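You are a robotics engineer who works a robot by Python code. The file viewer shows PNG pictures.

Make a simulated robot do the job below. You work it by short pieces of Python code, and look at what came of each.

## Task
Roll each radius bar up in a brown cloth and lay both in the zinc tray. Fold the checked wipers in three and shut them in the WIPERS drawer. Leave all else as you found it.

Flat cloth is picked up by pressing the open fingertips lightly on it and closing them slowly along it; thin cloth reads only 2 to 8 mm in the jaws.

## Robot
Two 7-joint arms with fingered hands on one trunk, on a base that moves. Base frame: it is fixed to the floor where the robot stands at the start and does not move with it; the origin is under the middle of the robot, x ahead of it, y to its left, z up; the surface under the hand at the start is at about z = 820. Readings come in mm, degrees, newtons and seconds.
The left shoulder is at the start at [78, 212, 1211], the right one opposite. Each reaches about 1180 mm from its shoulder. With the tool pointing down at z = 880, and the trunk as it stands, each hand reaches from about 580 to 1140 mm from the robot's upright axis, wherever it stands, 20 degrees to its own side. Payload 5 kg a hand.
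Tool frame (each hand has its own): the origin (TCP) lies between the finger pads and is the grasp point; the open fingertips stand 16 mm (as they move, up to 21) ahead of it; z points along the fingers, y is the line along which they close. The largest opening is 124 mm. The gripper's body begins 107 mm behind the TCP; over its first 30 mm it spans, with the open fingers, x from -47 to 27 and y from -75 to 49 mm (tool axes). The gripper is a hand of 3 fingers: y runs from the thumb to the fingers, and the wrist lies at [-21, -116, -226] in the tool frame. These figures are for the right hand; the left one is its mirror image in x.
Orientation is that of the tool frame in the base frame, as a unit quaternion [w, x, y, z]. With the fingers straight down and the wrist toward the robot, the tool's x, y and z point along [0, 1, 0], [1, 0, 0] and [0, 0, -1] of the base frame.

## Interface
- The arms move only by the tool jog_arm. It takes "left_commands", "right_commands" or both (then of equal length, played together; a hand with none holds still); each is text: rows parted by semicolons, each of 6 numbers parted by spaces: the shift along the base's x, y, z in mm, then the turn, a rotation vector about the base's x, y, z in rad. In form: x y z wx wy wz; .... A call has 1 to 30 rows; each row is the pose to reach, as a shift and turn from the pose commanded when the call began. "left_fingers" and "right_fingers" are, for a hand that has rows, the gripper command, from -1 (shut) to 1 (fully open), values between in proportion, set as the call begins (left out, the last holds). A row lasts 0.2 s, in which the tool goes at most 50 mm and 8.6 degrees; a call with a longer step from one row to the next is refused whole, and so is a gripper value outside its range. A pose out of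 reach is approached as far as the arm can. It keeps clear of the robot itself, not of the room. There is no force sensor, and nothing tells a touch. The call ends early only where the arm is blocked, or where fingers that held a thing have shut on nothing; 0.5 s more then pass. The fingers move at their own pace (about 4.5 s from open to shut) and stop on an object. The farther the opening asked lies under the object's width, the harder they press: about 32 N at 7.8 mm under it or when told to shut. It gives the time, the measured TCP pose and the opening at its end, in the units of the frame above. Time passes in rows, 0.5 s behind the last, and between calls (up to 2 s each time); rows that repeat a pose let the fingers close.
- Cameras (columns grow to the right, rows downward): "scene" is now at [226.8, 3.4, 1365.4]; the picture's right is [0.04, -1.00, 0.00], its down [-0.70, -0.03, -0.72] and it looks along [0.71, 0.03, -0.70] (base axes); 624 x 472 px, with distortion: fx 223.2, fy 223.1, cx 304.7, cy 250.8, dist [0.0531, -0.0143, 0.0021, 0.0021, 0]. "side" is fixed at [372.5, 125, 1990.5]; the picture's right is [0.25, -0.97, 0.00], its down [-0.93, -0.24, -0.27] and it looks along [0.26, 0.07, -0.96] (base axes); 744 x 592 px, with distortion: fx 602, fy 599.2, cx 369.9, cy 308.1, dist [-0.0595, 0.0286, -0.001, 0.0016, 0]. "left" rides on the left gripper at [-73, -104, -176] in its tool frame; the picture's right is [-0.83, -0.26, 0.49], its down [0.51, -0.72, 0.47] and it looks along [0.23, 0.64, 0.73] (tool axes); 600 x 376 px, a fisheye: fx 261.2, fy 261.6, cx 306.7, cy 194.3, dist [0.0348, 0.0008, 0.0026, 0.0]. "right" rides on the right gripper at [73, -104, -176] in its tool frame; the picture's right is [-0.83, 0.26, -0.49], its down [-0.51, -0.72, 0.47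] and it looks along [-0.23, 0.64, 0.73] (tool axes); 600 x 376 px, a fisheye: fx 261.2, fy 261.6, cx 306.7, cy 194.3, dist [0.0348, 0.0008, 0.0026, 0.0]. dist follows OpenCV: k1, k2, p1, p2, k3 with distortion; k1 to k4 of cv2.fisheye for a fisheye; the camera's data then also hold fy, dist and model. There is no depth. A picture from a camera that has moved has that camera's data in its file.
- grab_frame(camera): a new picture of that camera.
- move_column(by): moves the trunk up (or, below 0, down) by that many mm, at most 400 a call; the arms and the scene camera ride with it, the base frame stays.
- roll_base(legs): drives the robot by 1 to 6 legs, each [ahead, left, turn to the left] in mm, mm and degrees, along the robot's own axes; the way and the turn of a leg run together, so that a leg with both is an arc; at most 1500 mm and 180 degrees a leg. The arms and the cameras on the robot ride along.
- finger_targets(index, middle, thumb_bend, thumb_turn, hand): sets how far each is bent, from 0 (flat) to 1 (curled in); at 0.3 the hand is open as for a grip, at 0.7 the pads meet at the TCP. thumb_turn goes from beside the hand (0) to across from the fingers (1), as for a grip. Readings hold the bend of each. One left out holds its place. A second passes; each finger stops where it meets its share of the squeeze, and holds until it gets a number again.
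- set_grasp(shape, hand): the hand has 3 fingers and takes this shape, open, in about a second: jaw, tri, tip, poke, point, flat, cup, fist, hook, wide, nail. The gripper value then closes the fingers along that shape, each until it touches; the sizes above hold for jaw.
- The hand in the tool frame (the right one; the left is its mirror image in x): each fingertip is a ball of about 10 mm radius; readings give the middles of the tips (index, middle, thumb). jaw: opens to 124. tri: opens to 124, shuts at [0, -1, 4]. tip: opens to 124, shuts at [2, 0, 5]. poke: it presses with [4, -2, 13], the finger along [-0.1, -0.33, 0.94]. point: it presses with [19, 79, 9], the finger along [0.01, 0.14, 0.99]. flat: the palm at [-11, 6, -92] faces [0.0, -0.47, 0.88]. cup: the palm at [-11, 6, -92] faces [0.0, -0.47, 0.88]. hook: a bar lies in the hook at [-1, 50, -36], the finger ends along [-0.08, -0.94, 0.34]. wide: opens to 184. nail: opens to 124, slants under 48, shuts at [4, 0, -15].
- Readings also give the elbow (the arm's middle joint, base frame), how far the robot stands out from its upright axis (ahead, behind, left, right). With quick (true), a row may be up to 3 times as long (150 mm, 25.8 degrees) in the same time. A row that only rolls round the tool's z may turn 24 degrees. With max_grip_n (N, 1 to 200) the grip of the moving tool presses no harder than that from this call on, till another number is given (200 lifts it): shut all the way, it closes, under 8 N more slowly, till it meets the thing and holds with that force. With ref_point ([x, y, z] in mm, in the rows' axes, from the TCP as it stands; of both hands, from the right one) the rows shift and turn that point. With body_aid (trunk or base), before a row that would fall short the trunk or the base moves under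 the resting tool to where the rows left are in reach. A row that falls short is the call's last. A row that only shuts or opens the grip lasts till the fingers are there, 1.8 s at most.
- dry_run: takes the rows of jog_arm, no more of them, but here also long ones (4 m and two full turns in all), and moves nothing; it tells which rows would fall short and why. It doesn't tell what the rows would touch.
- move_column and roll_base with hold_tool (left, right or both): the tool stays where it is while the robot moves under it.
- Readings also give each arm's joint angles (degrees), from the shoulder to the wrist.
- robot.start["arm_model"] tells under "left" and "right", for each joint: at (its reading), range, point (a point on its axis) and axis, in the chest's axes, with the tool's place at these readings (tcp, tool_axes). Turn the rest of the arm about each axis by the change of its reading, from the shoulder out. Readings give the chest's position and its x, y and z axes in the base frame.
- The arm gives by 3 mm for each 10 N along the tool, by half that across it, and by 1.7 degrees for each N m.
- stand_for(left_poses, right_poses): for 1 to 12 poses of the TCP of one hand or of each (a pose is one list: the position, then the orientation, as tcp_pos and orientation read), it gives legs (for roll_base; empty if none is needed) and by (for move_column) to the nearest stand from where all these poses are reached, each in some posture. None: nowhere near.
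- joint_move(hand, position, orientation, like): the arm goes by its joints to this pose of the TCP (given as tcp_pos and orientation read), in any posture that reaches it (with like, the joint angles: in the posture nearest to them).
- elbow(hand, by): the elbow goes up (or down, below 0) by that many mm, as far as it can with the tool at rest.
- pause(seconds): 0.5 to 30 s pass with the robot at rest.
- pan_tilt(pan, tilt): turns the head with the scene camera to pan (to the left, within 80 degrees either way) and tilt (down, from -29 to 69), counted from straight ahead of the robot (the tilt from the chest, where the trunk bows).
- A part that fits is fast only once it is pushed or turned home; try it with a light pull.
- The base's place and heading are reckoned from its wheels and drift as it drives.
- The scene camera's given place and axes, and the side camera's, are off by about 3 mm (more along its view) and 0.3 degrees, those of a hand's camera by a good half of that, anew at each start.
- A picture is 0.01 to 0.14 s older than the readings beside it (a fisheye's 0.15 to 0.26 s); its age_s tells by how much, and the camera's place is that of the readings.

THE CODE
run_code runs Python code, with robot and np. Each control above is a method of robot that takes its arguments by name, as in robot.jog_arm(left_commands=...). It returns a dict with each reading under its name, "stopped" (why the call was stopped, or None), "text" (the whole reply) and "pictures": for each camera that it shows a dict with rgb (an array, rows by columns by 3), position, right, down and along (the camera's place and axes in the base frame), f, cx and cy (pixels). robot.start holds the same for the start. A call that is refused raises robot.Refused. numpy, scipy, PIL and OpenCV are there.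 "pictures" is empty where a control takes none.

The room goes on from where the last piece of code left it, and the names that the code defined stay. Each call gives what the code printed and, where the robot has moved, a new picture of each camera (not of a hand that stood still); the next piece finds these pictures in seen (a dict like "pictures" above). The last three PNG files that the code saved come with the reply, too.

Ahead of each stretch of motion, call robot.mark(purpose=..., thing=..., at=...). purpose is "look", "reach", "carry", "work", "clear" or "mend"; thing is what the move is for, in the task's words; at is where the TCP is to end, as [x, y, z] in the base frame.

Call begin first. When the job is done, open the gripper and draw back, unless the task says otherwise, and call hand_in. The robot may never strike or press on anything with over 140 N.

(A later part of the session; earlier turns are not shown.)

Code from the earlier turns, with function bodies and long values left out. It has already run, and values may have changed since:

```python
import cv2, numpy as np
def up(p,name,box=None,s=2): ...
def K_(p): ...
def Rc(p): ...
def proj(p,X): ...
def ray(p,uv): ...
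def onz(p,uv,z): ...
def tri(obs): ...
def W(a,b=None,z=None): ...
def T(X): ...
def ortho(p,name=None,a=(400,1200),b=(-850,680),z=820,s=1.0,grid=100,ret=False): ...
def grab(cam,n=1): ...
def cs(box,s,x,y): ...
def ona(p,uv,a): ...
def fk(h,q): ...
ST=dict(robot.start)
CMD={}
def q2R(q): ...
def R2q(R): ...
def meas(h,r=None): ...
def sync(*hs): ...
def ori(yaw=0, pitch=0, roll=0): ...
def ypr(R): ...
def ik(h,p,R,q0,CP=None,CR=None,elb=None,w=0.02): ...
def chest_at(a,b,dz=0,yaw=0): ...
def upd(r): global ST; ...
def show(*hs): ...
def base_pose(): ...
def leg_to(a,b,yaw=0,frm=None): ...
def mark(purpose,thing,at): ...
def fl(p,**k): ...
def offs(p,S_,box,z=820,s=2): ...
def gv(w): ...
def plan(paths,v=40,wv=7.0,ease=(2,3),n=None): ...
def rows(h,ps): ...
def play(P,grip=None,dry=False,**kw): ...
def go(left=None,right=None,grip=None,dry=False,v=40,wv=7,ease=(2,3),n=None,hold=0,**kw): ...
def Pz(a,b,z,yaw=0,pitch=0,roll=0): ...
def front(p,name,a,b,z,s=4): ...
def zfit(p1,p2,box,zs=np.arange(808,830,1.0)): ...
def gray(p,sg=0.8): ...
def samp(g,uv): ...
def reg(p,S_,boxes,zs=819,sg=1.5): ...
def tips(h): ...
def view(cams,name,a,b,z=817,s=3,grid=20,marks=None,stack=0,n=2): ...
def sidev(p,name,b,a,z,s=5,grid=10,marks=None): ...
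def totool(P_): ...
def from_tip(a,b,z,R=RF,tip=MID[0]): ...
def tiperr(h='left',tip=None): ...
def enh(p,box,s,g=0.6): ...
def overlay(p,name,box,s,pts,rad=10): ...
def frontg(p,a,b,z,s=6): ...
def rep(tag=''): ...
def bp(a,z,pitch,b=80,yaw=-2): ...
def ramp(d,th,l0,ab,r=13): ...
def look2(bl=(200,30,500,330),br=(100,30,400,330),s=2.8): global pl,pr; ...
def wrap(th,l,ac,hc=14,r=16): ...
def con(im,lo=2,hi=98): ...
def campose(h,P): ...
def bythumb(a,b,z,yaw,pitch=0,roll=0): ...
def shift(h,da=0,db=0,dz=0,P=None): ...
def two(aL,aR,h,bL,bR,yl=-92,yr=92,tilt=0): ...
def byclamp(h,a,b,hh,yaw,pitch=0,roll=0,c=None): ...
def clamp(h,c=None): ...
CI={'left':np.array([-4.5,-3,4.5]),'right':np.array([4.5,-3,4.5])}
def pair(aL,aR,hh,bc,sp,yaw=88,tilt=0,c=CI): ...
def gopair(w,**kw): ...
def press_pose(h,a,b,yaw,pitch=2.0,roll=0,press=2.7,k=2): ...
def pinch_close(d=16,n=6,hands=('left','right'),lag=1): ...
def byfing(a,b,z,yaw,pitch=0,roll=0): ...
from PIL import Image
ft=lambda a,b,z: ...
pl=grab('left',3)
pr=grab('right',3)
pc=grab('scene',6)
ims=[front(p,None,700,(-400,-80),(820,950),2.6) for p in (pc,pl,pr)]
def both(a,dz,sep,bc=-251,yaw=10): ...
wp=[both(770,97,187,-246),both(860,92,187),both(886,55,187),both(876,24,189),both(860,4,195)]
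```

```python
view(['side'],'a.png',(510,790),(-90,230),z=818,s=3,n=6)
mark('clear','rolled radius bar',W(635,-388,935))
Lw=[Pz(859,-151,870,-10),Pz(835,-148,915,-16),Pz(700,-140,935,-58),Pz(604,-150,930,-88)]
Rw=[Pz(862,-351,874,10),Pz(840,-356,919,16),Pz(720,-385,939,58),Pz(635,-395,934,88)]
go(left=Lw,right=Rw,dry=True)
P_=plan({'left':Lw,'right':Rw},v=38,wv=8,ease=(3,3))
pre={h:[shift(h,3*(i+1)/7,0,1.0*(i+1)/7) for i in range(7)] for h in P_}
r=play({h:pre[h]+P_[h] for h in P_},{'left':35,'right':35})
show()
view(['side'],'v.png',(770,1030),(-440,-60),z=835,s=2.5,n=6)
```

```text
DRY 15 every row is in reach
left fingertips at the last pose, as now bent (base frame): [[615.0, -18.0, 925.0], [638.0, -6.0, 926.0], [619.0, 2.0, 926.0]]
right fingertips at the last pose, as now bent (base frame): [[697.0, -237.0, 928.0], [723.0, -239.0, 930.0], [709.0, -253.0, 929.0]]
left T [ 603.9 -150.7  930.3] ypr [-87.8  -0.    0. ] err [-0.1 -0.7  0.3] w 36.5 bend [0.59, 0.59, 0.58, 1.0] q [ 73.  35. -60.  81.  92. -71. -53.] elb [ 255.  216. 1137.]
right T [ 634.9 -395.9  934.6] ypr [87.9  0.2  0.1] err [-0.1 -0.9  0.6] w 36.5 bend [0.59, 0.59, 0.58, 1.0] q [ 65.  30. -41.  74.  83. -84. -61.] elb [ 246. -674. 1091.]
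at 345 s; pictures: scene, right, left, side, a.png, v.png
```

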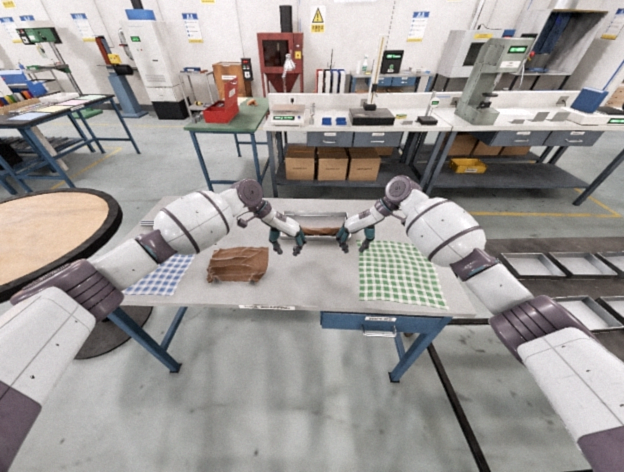

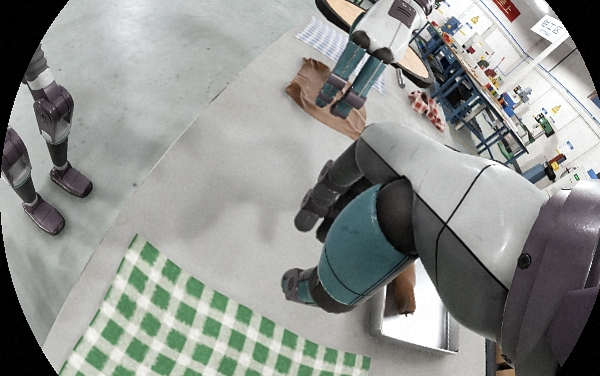

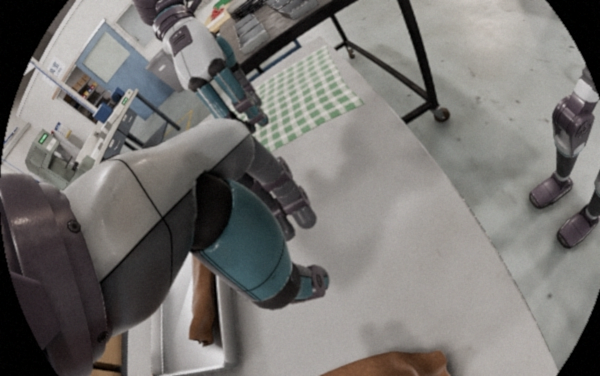

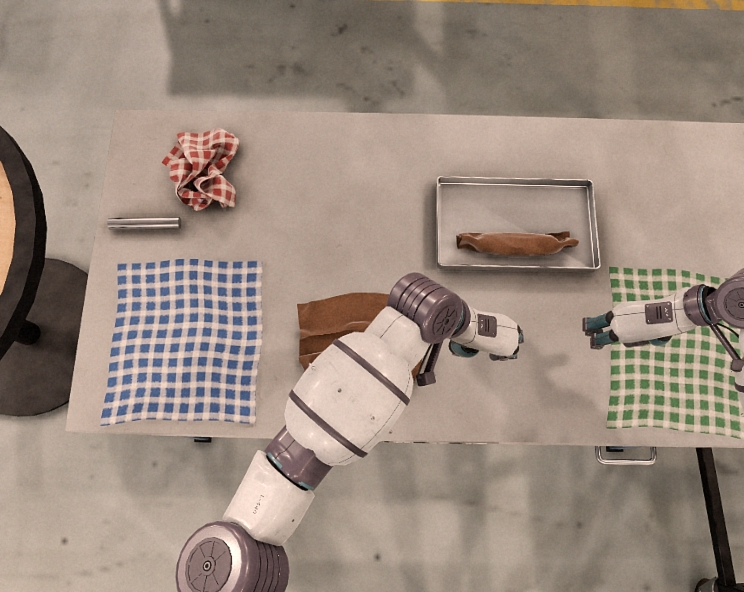

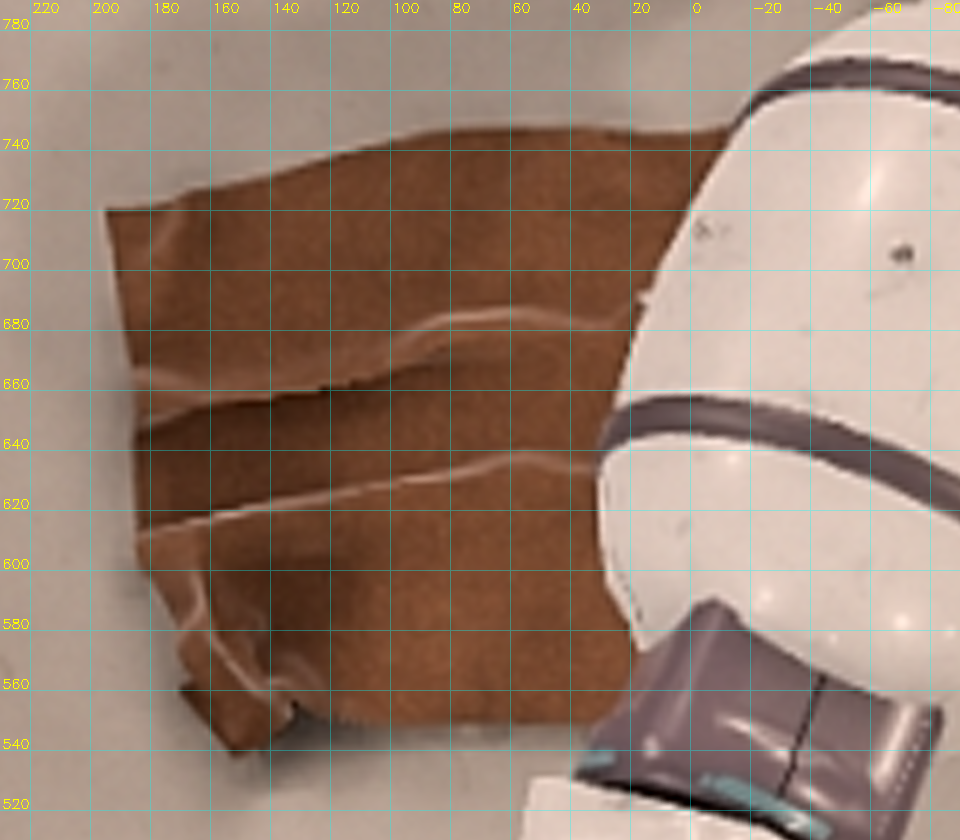

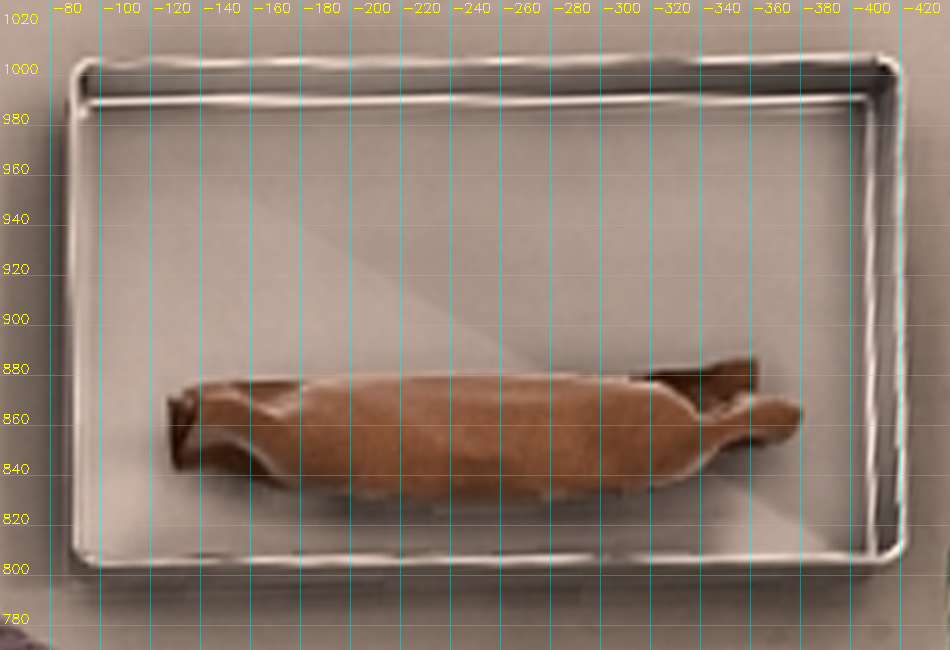

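```python
bp=base_pose(); print(bp)
da,db=bp[0]+20,bp[1]-100   # shift from planned stand to present
def sh(P): return (P[0]+W(da,db,0),P[1])
for aa in (520,540,560,830,850):
    L_,R_=pair(aa,aa,12,85,100,88 if aa>600 else 95)
    r=robot.dry_run(left_commands=rows('left',[sh(L_)]),right_commands=rows('right',[sh(R_)])); print(aa,r['text'][:260].replace('\n',' | '))
r=robot.dry_run(left_commands=rows('left',[sh(Pz(800,400,930,-20)),sh(Pz(885,528,832,1))])); print(r['text'][:400])
print(leg_to(-20,100))
```

```text
(np.float64(-132.97488939713435), np.float64(-244.34982870839073), -0.09999999999999964)
520 every row is in reach | left fingertips at the last pose, as now bent (base frame): [[433.0, -95.0, 829.0], [457.0, -91.0, 829.0], [433.0, -39.0, 831.0]] | right fingertips at the last pose, as now bent (base frame): [[465.0, -232.0, 834.0], [487.0, -225.0, 835.0]
540 every row is in reach | left fingertips at the last pose, as now bent (base frame): [[452.0, -90.0, 829.0], [476.0, -87.0, 829.0], [452.0, -35.0, 831.0]] | right fingertips at the last pose, as now bent (base frame): [[485.0, -227.0, 834.0], [507.0, -220.0, 835.0]
560 every row is in reach | left fingertips at the last pose, as now bent (base frame): [[472.0, -86.0, 829.0], [496.0, -82.0, 829.0], [472.0, -30.0, 831.0]] | right fingertips at the last pose, as now bent (base frame): [[504.0, -223.0, 834.0], [526.0, -216.0, 835.0]
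830 every row is in reach | left fingertips at the last pose, as now bent (base frame): [[739.0, -25.0, 829.0], [762.0, -18.0, 829.0], [732.0, 31.0, 831.0]] | right fingertips at the last pose, as now bent (base frame): [[771.0, -161.0, 834.0], [793.0, -156.0, 835.0],
850 every row is in reach | left fingertips at the last pose, as now bent (base frame): [[758.0, -20.0, 829.0], [781.0, -14.0, 829.0], [751.0, 35.0, 831.0]] | right fingertips at the last pose, as now bent (base frame): [[790.0, -156.0, 834.0], [813.0, -152.0, 835.0],
every row is in reach
left fingertips at the last pose, as now bent (base frame): [[739.0, 351.0, 827.0], [733.0, 374.0, 827.0], [683.0, 345.0, 829.0]]
[112.67435880421814, 344.44833048552556, 0.09999999999999964]
at 345 s; pictures: scene, side
```

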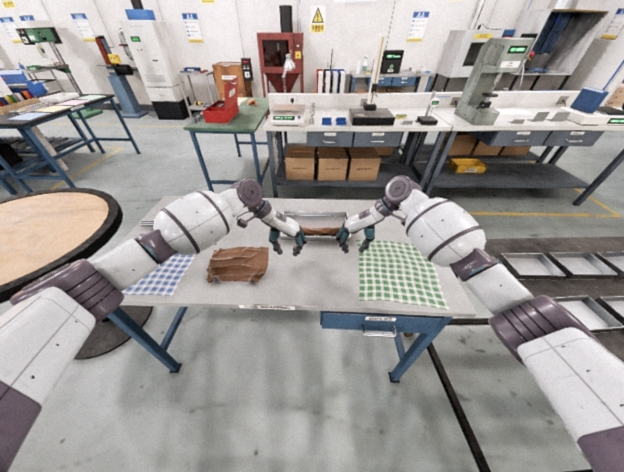

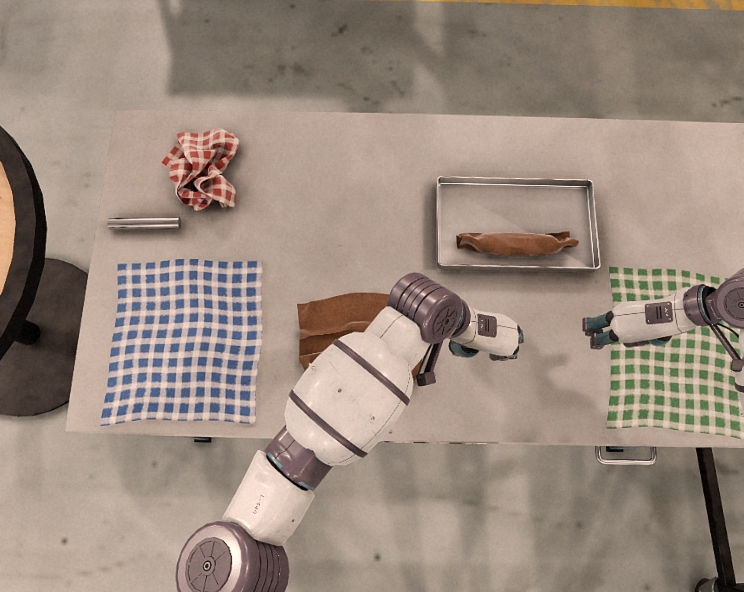

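```python
mark('reach','second brown cloth',W(717,194,930))
r=upd(robot.roll_base(legs=[leg_to(-20,100)])); sync()
print(base_pose()); show()
pl=grab('left',3); pr=grab('right',3)
view(['side',pl,pr],'v.png',(660,790),(-90,230),z=820,s=2.8,n=4)
```

```text
(np.float64(-24.792421153930047), np.float64(101.99110673645112), -0.09999999999999964)
left T [714.9 191.8 931. ] ypr [-87.8  -0.   -0.1] err [0. 0. 0.] w 36.5 bend [0.59, 0.59, 0.58, 1.0] q [ 73.  35. -60.  82.  92. -71. -53.] elb [ 367.  560. 1137.]
right T [746.4 -52.7 934.7] ypr [87.9  0.3  0.2] err [0. 0. 0.] w 36.5 bend [0.59, 0.59, 0.58, 1.0] q [ 65.  30. -41.  74.  83. -84. -61.] elb [ 357. -330. 1091.]
at 349 s; pictures: scene, right, left, side, v.png
```

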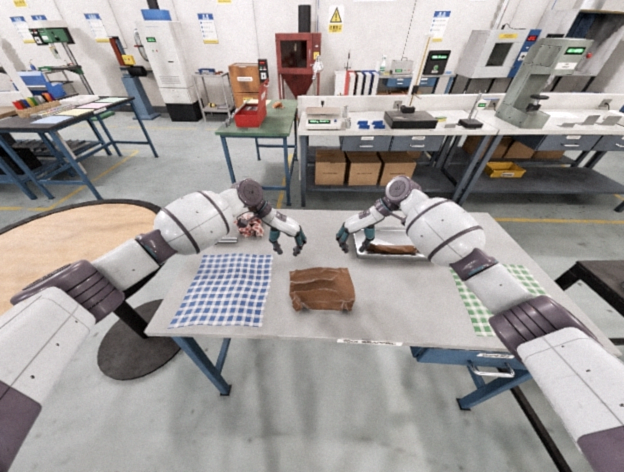

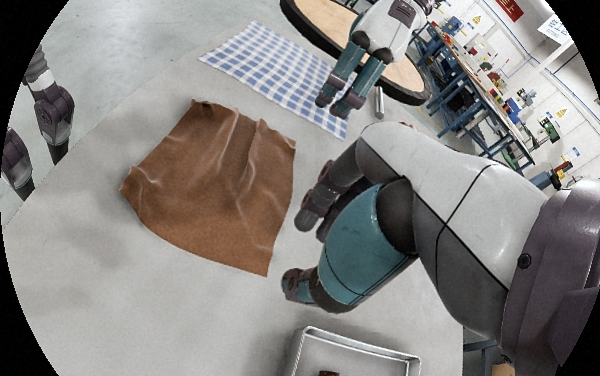

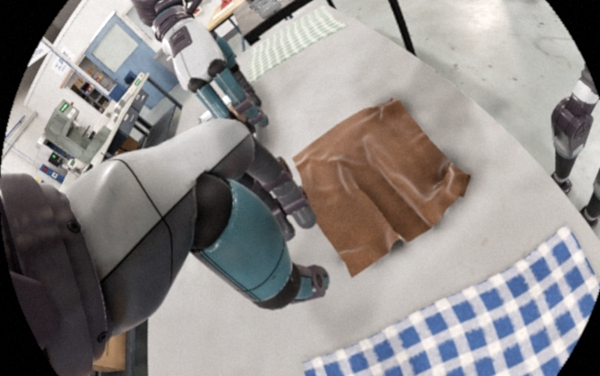

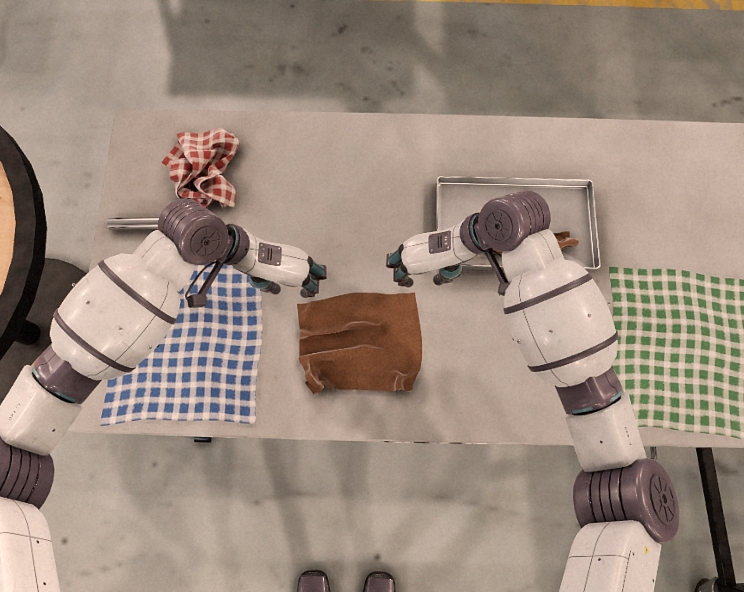

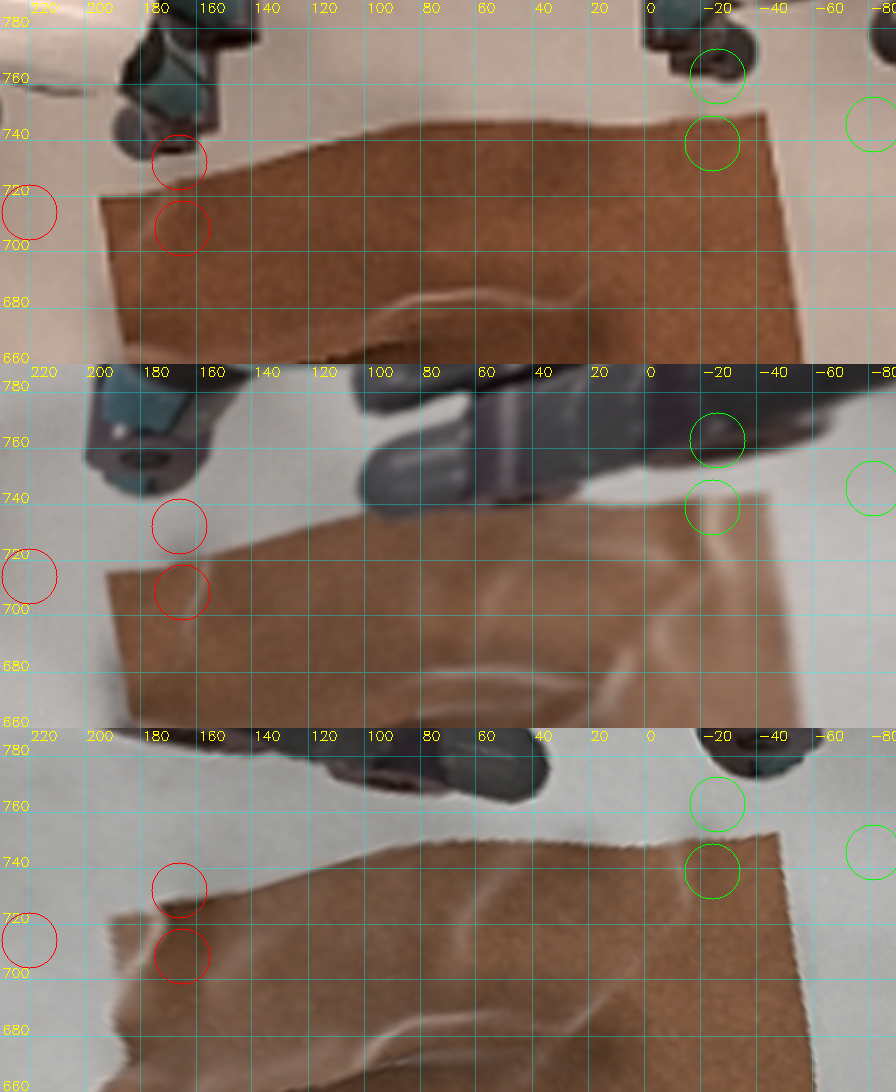

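```python
def tipz(h,yaw,pitch,roll): return np.round([(ori(yaw,pitch,roll)@t)[2] for t in np.array(ST[h+'_fingertips'])],2)
print(ST['left_fingertips'],ST['right_fingertips'])
for ro in (-2.5,0,2.5): print(ro,tipz('left',-88,2,ro),tipz('right',88,2,ro))
for pi in (0,1): print(pi,tipz('left',-88,pi,-1),tipz('right',88,pi,2.5))
```

```text
[[-7.6, 26.8, 4.9], [16.1, 26.4, 5.1], [0.2, -27.7, 3.0]] [[8.5, 27.9, 5.5], [-15.5, 27.1, 4.5], [-0.1, -29.4, 3.7]]
-2.5 [-3.6 -4.9 -4. ] [-4.9 -2.9 -4.7]
0 [-4.  -4.2 -4. ] [-4.5 -3.5 -4.7]
2.5 [-4.3 -3.5 -4. ] [-4.2 -4.2 -4.7]
0 [-4.8 -5.4 -3. ] [-5.1 -5.2 -3.7]
1 [-4.3 -4.9 -3.5] [-4.6 -4.7 -4.2]
at 349 s; pictures: none, as the robot has not moved
```

```python
PL=press_pose('left',707.5,186,-86,2,1.5); PR=press_pose('right',742.5,-43.5,88,1.8,0)
mark('reach','second brown cloth',PL[0])
r=go(left=[shift('left',0,0,14,PL),PL],right=[shift('right',0,0,14,PR),PR],v=28,ease=(2,4))
show(); print(T(tips('left')),T(tips('right')))
pl=grab('left',3); pr=grab('right',3)
view([pl,pr],'v.png',(660,790),(-90,230),z=820,s=2.8,n=4)
```

```text
left T [709.  159.5 831.5] ypr [-86.2   1.7   1.5] err [-0.2  1.   2.5] w 36.8 bend [0.59, 0.59, 0.58, 1.0] q [ 66.  31. -62.  77.  88. -62. -56.] elb [ 354.  534. 1090.]
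right T [743.2 -12.9 836.4] ypr [88.   1.5 -0. ] err [-0.2  1.3  1.7] w 36.8 bend [0.59, 0.59, 0.58, 1.0] q [ 61.  25. -43.  68.  80. -77. -66.] elb [ 348. -294. 1053.]
[[703.3 132.1 827.2]
 [726.9 134.1 827.6]
 [707.4 187.1 827.7]] [[735.7  15.4 831.6]
 [759.7  13.7 832.6]
 [742.3 -42.2 831.9]]
at 351 s; pictures: scene, right, left, side, v.png
```

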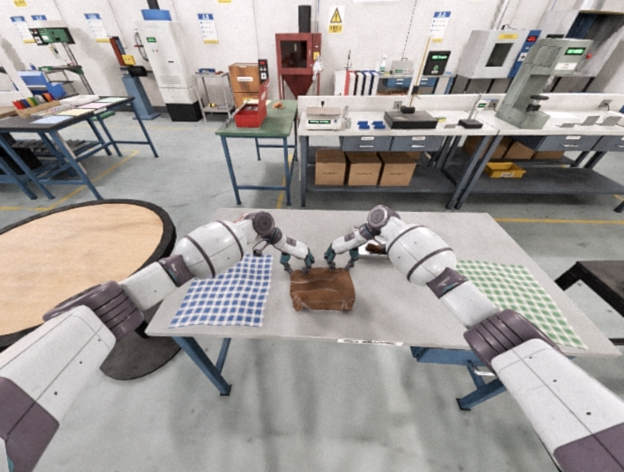

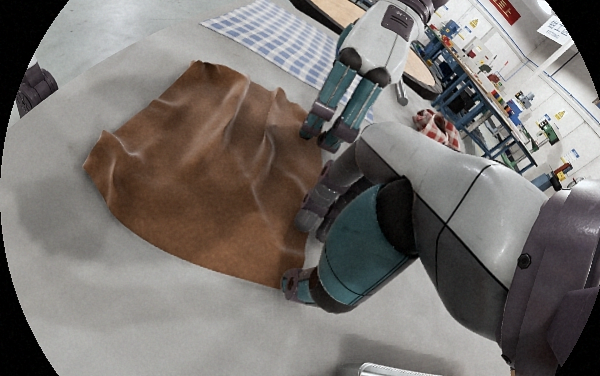

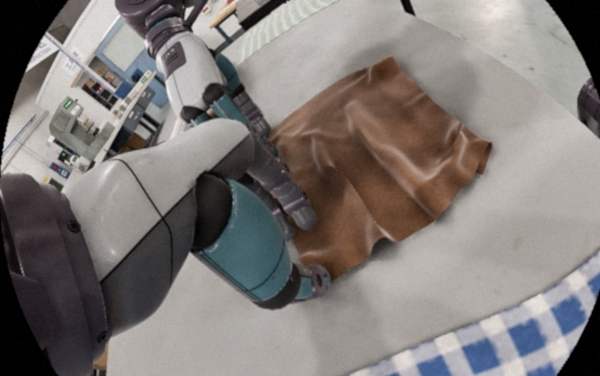

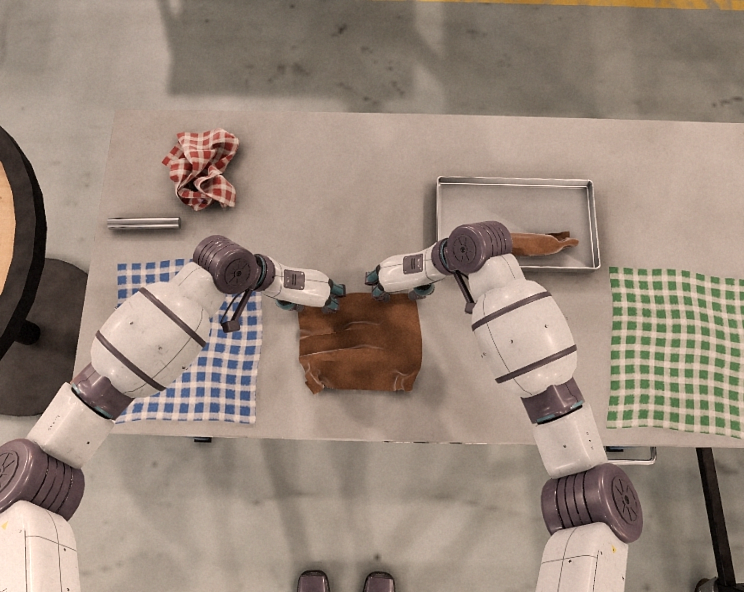

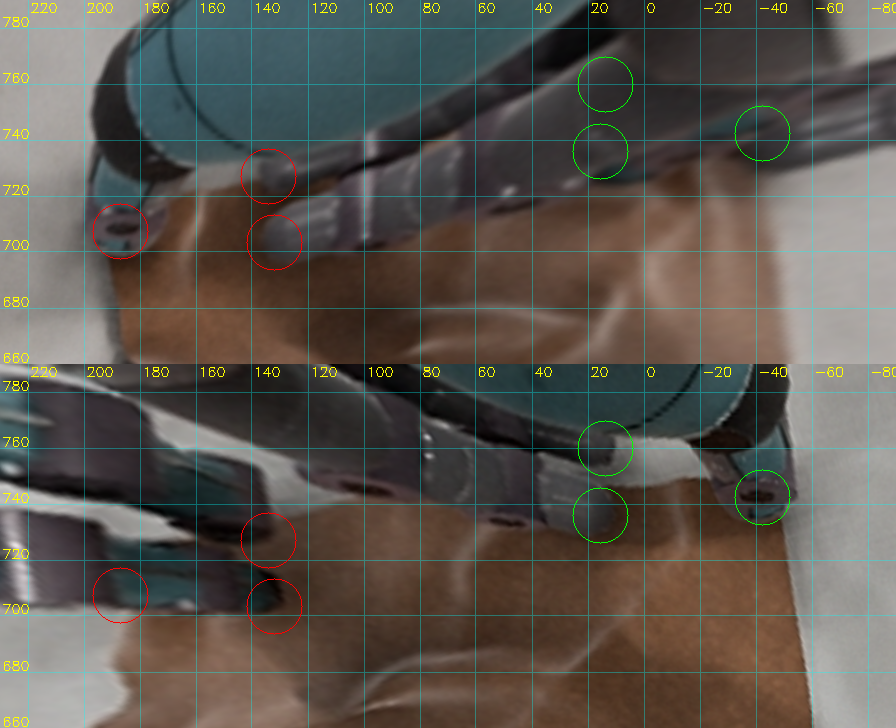

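```python
mark('work','second brown cloth',W(730,145,880))
r=pinch_close(17,6)
show()
wp=[pair(712,742,25,71,86,87),pair(722,740,60,75,86,88)]
r=gopair(wp,v=16,ease=(1,1))
show(); print(clamp('left',CI['left']),clamp('right',CI['right']))
look2((150,60,550,376),(50,60,450,376),2.2)
```

```text
left T [710.6 142.5 829.9] ypr [-86.2   1.9   1.6] err [0.3 1.  0.9] w 0.0 bend [0.71, 0.72, 0.7, 1.0] q [ 66.  30. -62.  77.  87. -62. -56.] elb [ 359.  523. 1087.]
right T [744.6   3.5 835.7] ypr [88.   1.7 -0.1] err [0.6 0.8 1. ] w 0.0 bend [0.7, 0.72, 0.7, 1.0] q [ 61.  24. -43.  68.  79. -77. -66.] elb [ 351. -284. 1051.]
left T [727.6 159.2 881.1] ypr [-87.8   0.1   0.1] err [ 1.   1.1 -0.9] w 0.0 bend [0.71, 0.71, 0.7, 1.0] q [ 71.  30. -61.  76.  89. -68. -55.] elb [ 376.  524. 1113.]
right T [744.5  -8.2 885.7] ypr [87.9 -0.1 -0.3] err [-0.1 -0.  -1.1] w 0.0 bend [0.71, 0.71, 0.7, 1.0] q [ 63.  26. -42.  73.  79. -80. -61.] elb [ 356. -301. 1068.]
[723.  162.  876.6] [740.  -11.  881.2]
at 358 s; pictures: scene, right, left, side, h.png
```

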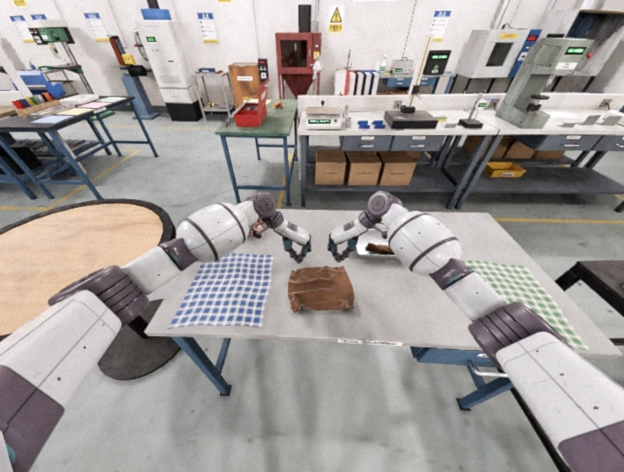

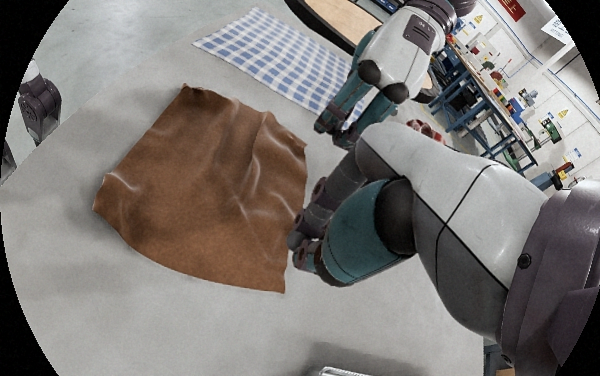

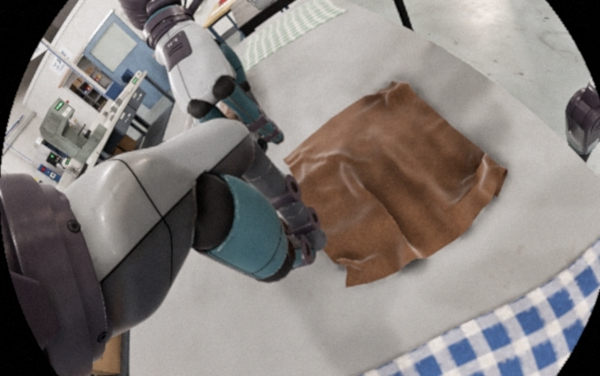

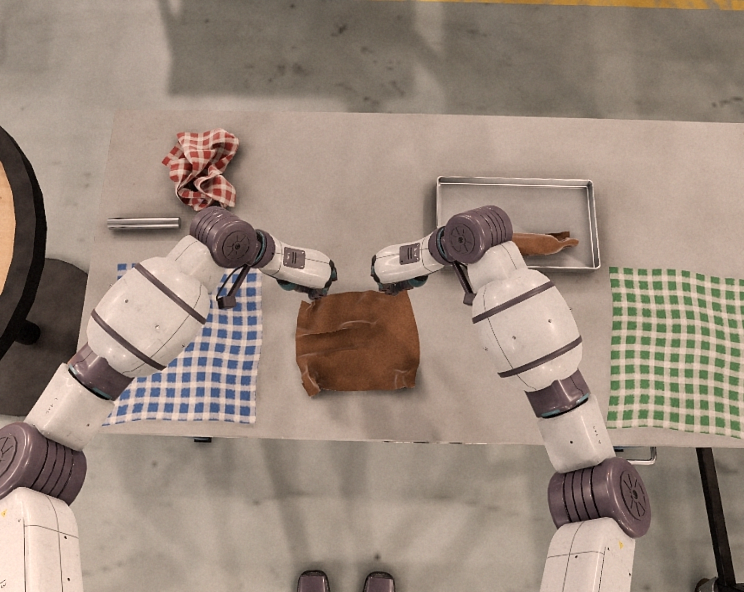

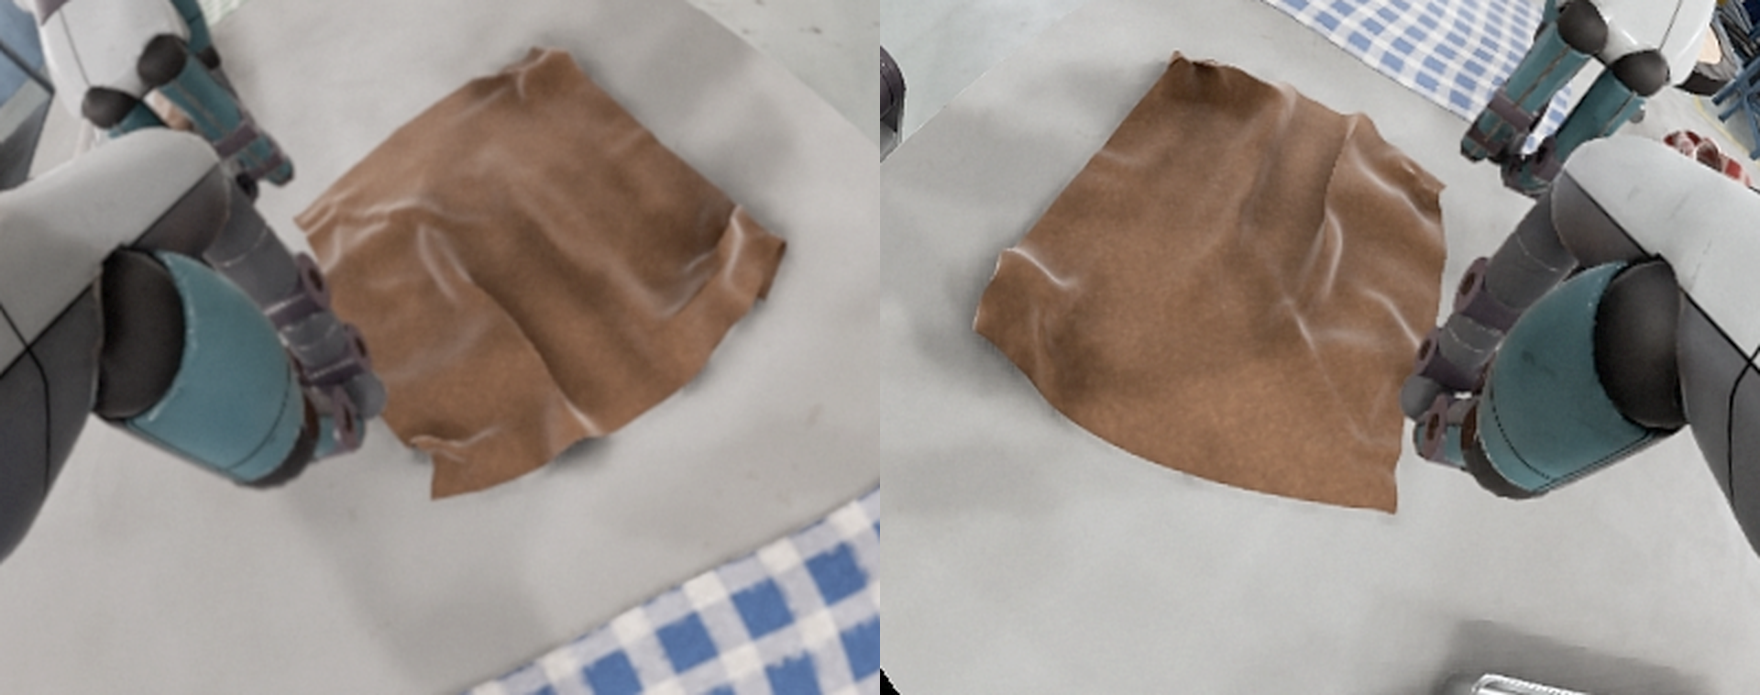

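```python
view(['side',pl,pr],'v.png',(660,790),(-90,230),z=820,s=2.8,n=4)
```

```text
at 358 s; pictures: v.png
```

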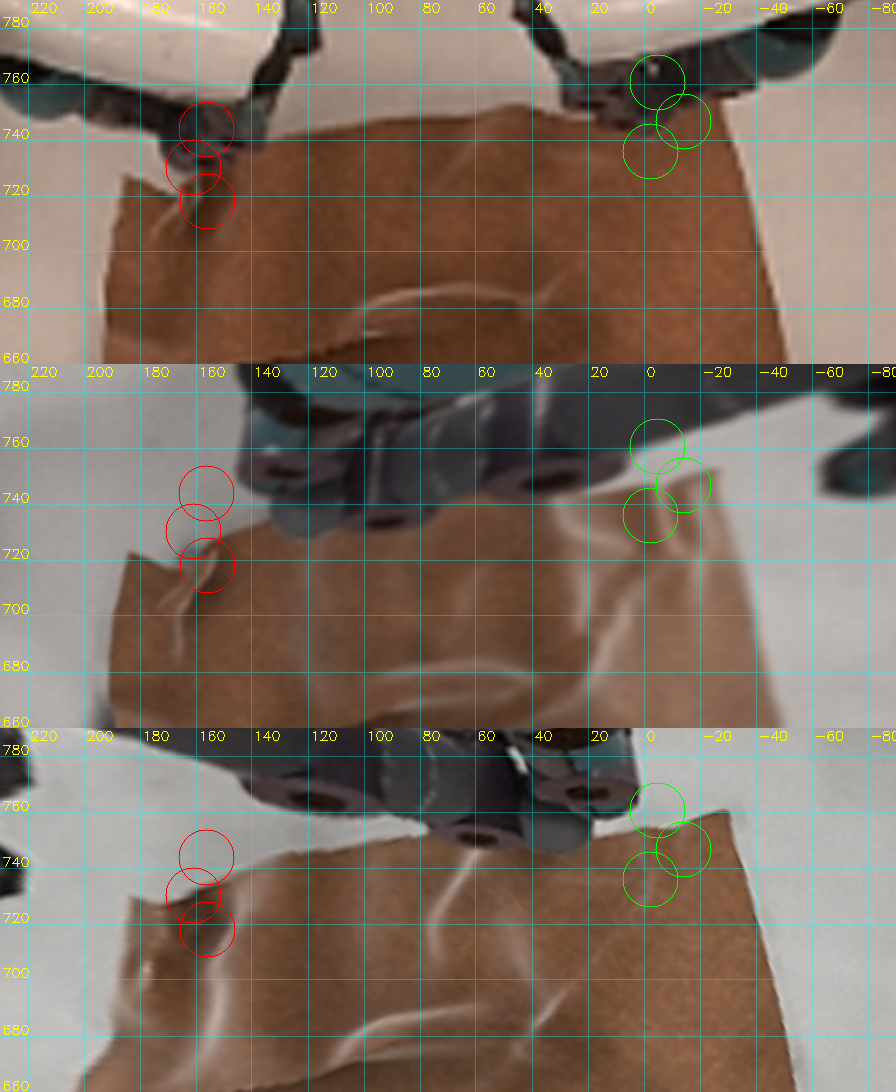

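```python
mark('mend','second brown cloth',W(712,150,829))
r=go(left=[Pz(712,152,862,-94,2,0),Pz(709.5,149.5,846,-95,2,0)],right=[Pz(741,1,866,98,2,0),Pz(739,3,850,100,2,0)],grip={'left':42,'right':42},n=8)
print(ST['left_fingertips'],ST['right_fingertips']); show()
for ro in (-2.5,0,2.5): print(ro,tipz('left',-95,2,ro),tipz('right',100,2,ro))
```

```text
[[-9.2, 30.9, 4.7], [15.3, 30.7, 5.2], [1.3, -31.9, 4.4]] [[7.6, 31.5, 5.2], [-16.7, 30.9, 5.1], [-0.6, -31.6, 3.8]]
left T [709.5 150.2 845.9] ypr [-94.6   2.    0.1] err [-0.   0.7 -0.1] w 39.7 bend [0.56, 0.56, 0.58, 1.0] q [ 68.  29. -62.  74.  92. -69. -64.] elb [ 371.  515. 1097.]
right T [739.3   3.  849.8] ypr [99.7  2.1  0. ] err [ 0.3 -0.  -0.2] w 41.6 bend [0.56, 0.56, 0.57, 1.0] q [ 64.  23. -45.  65.  84. -84. -76.] elb [ 368. -276. 1067.]
-2.5 [-3.2 -4.8 -5.6] [-4.4 -3.3 -4.9]
0 [-3.6 -4.1 -5.5] [-4.1 -4.  -4.9]
2.5 [-4.  -3.5 -5.5] [-3.8 -4.7 -4.9]
at 360 s; pictures: scene, right, left, side
```

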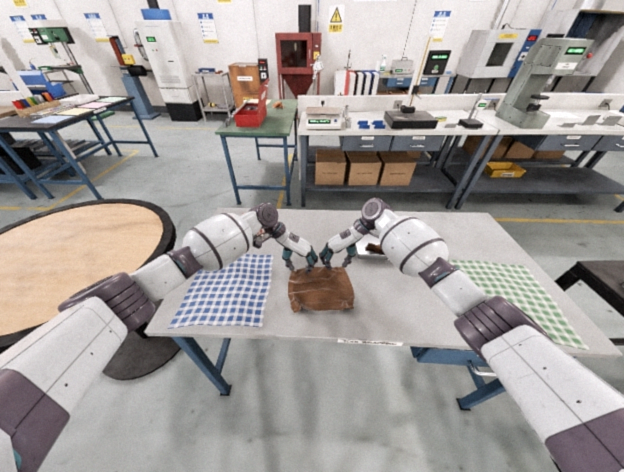

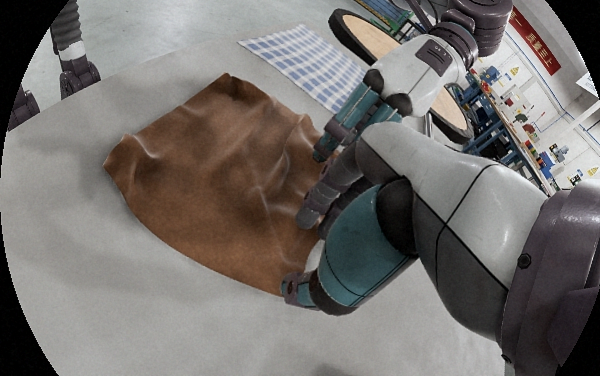

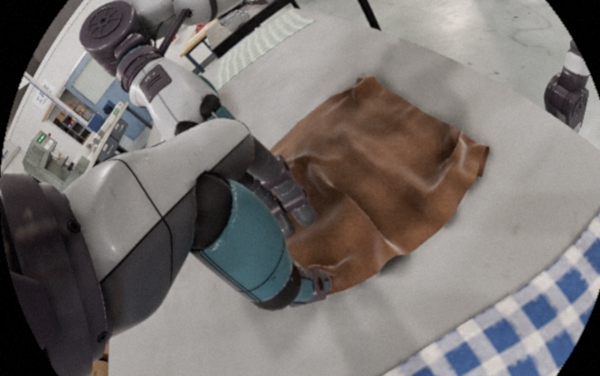

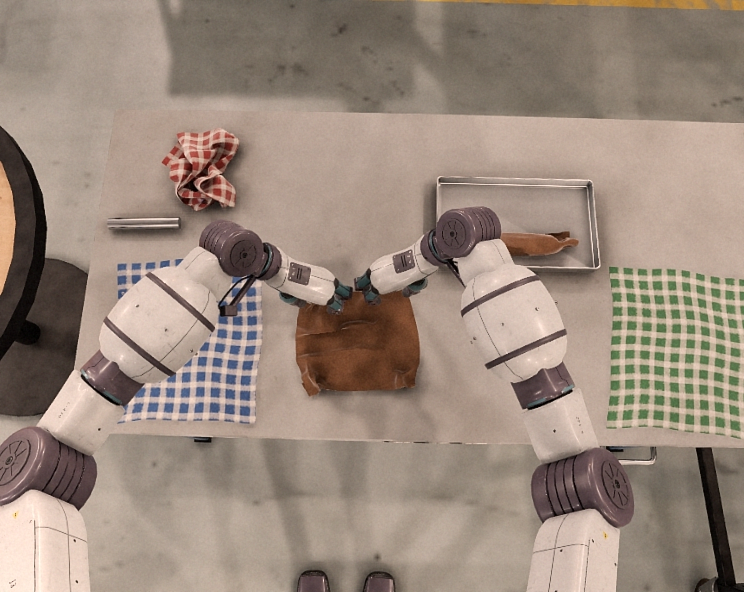

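```python
PL=press_pose('left',712,181,-95,0.6,1,press=4); PR=press_pose('right',744,-28.5,100,1.2,0,press=4.5)
r=go(left=[PL],right=[PR],n=3,ease=(0,2))
show(); print(T(tips('left')),T(tips('right')))
def close_to(g,d,n,hands=('left','right'),lag=1):
    P={}
    for h in hands:
        p,R=CMD[h]; y=R[:,1].copy(); y[2]=0; y/=np.linalg.norm(y)
        P[h]=[(p,R)]*lag+[(p+y*d*(i+1)/n,R) for i in range(n)]
    return play(P,{h:g for h in hands})
r=close_to(18,7,3)
show(); print(T(tips('left')),T(tips('right')))
look2((250,130,430,330),(170,130,350,330),4.5)
up(grab('scene',6),'c.png',(275,240,370,320),9)
```

```text
left T [707.7 149.2 831.3] ypr [-95.    0.3   1.1] err [-0.2  0.5  3. ] w 40.0 bend [0.56, 0.56, 0.57, 1.0] q [ 68.  28. -62.  74.  90. -68. -65.] elb [ 369.  511. 1093.]
right T [737.7   2.7 836.3] ypr [99.8  0.8 -0. ] err [0.1 0.3 3.3] w 42.2 bend [0.56, 0.56, 0.56, 1.0] q [ 64.  23. -45.  64.  82. -83. -77.] elb [ 368. -272. 1065.]
[[696.  119.2 826.6]
 [720.4 117.3 826.6]
 [711.4 179.8 826.7]] [[724.8  32.5 831.5]
 [748.9  36.1 831.7]
 [743.  -28.6 832.7]]
left T [707.3 142.7 830.1] ypr [-95.    0.5   1.1] err [0.1 1.  1.8] w 10.2 bend [0.7, 0.68, 0.67, 1.0] q [ 68.  28. -62.  73.  90. -68. -64.] elb [ 371.  508. 1091.]
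right T [736.2  10.  835. ] ypr [99.8  1.1  0.1] err [-0.2  0.7  2. ] w 9.6 bend [0.7, 0.69, 0.67, 1.0] q [ 64.  22. -45.  64.  82. -83. -76.] elb [ 368. -270. 1063.]
[[698.4 131.1 825.8]
 [720.9 129.  826.6]
 [708.1 154.7 828.1]] [[725.2  18.9 830.9]
 [750.1  24.4 831.6]
 [739.1  -1.9 832.9]]
at 364 s; pictures: scene, right, left, side, h.png, c.png
```

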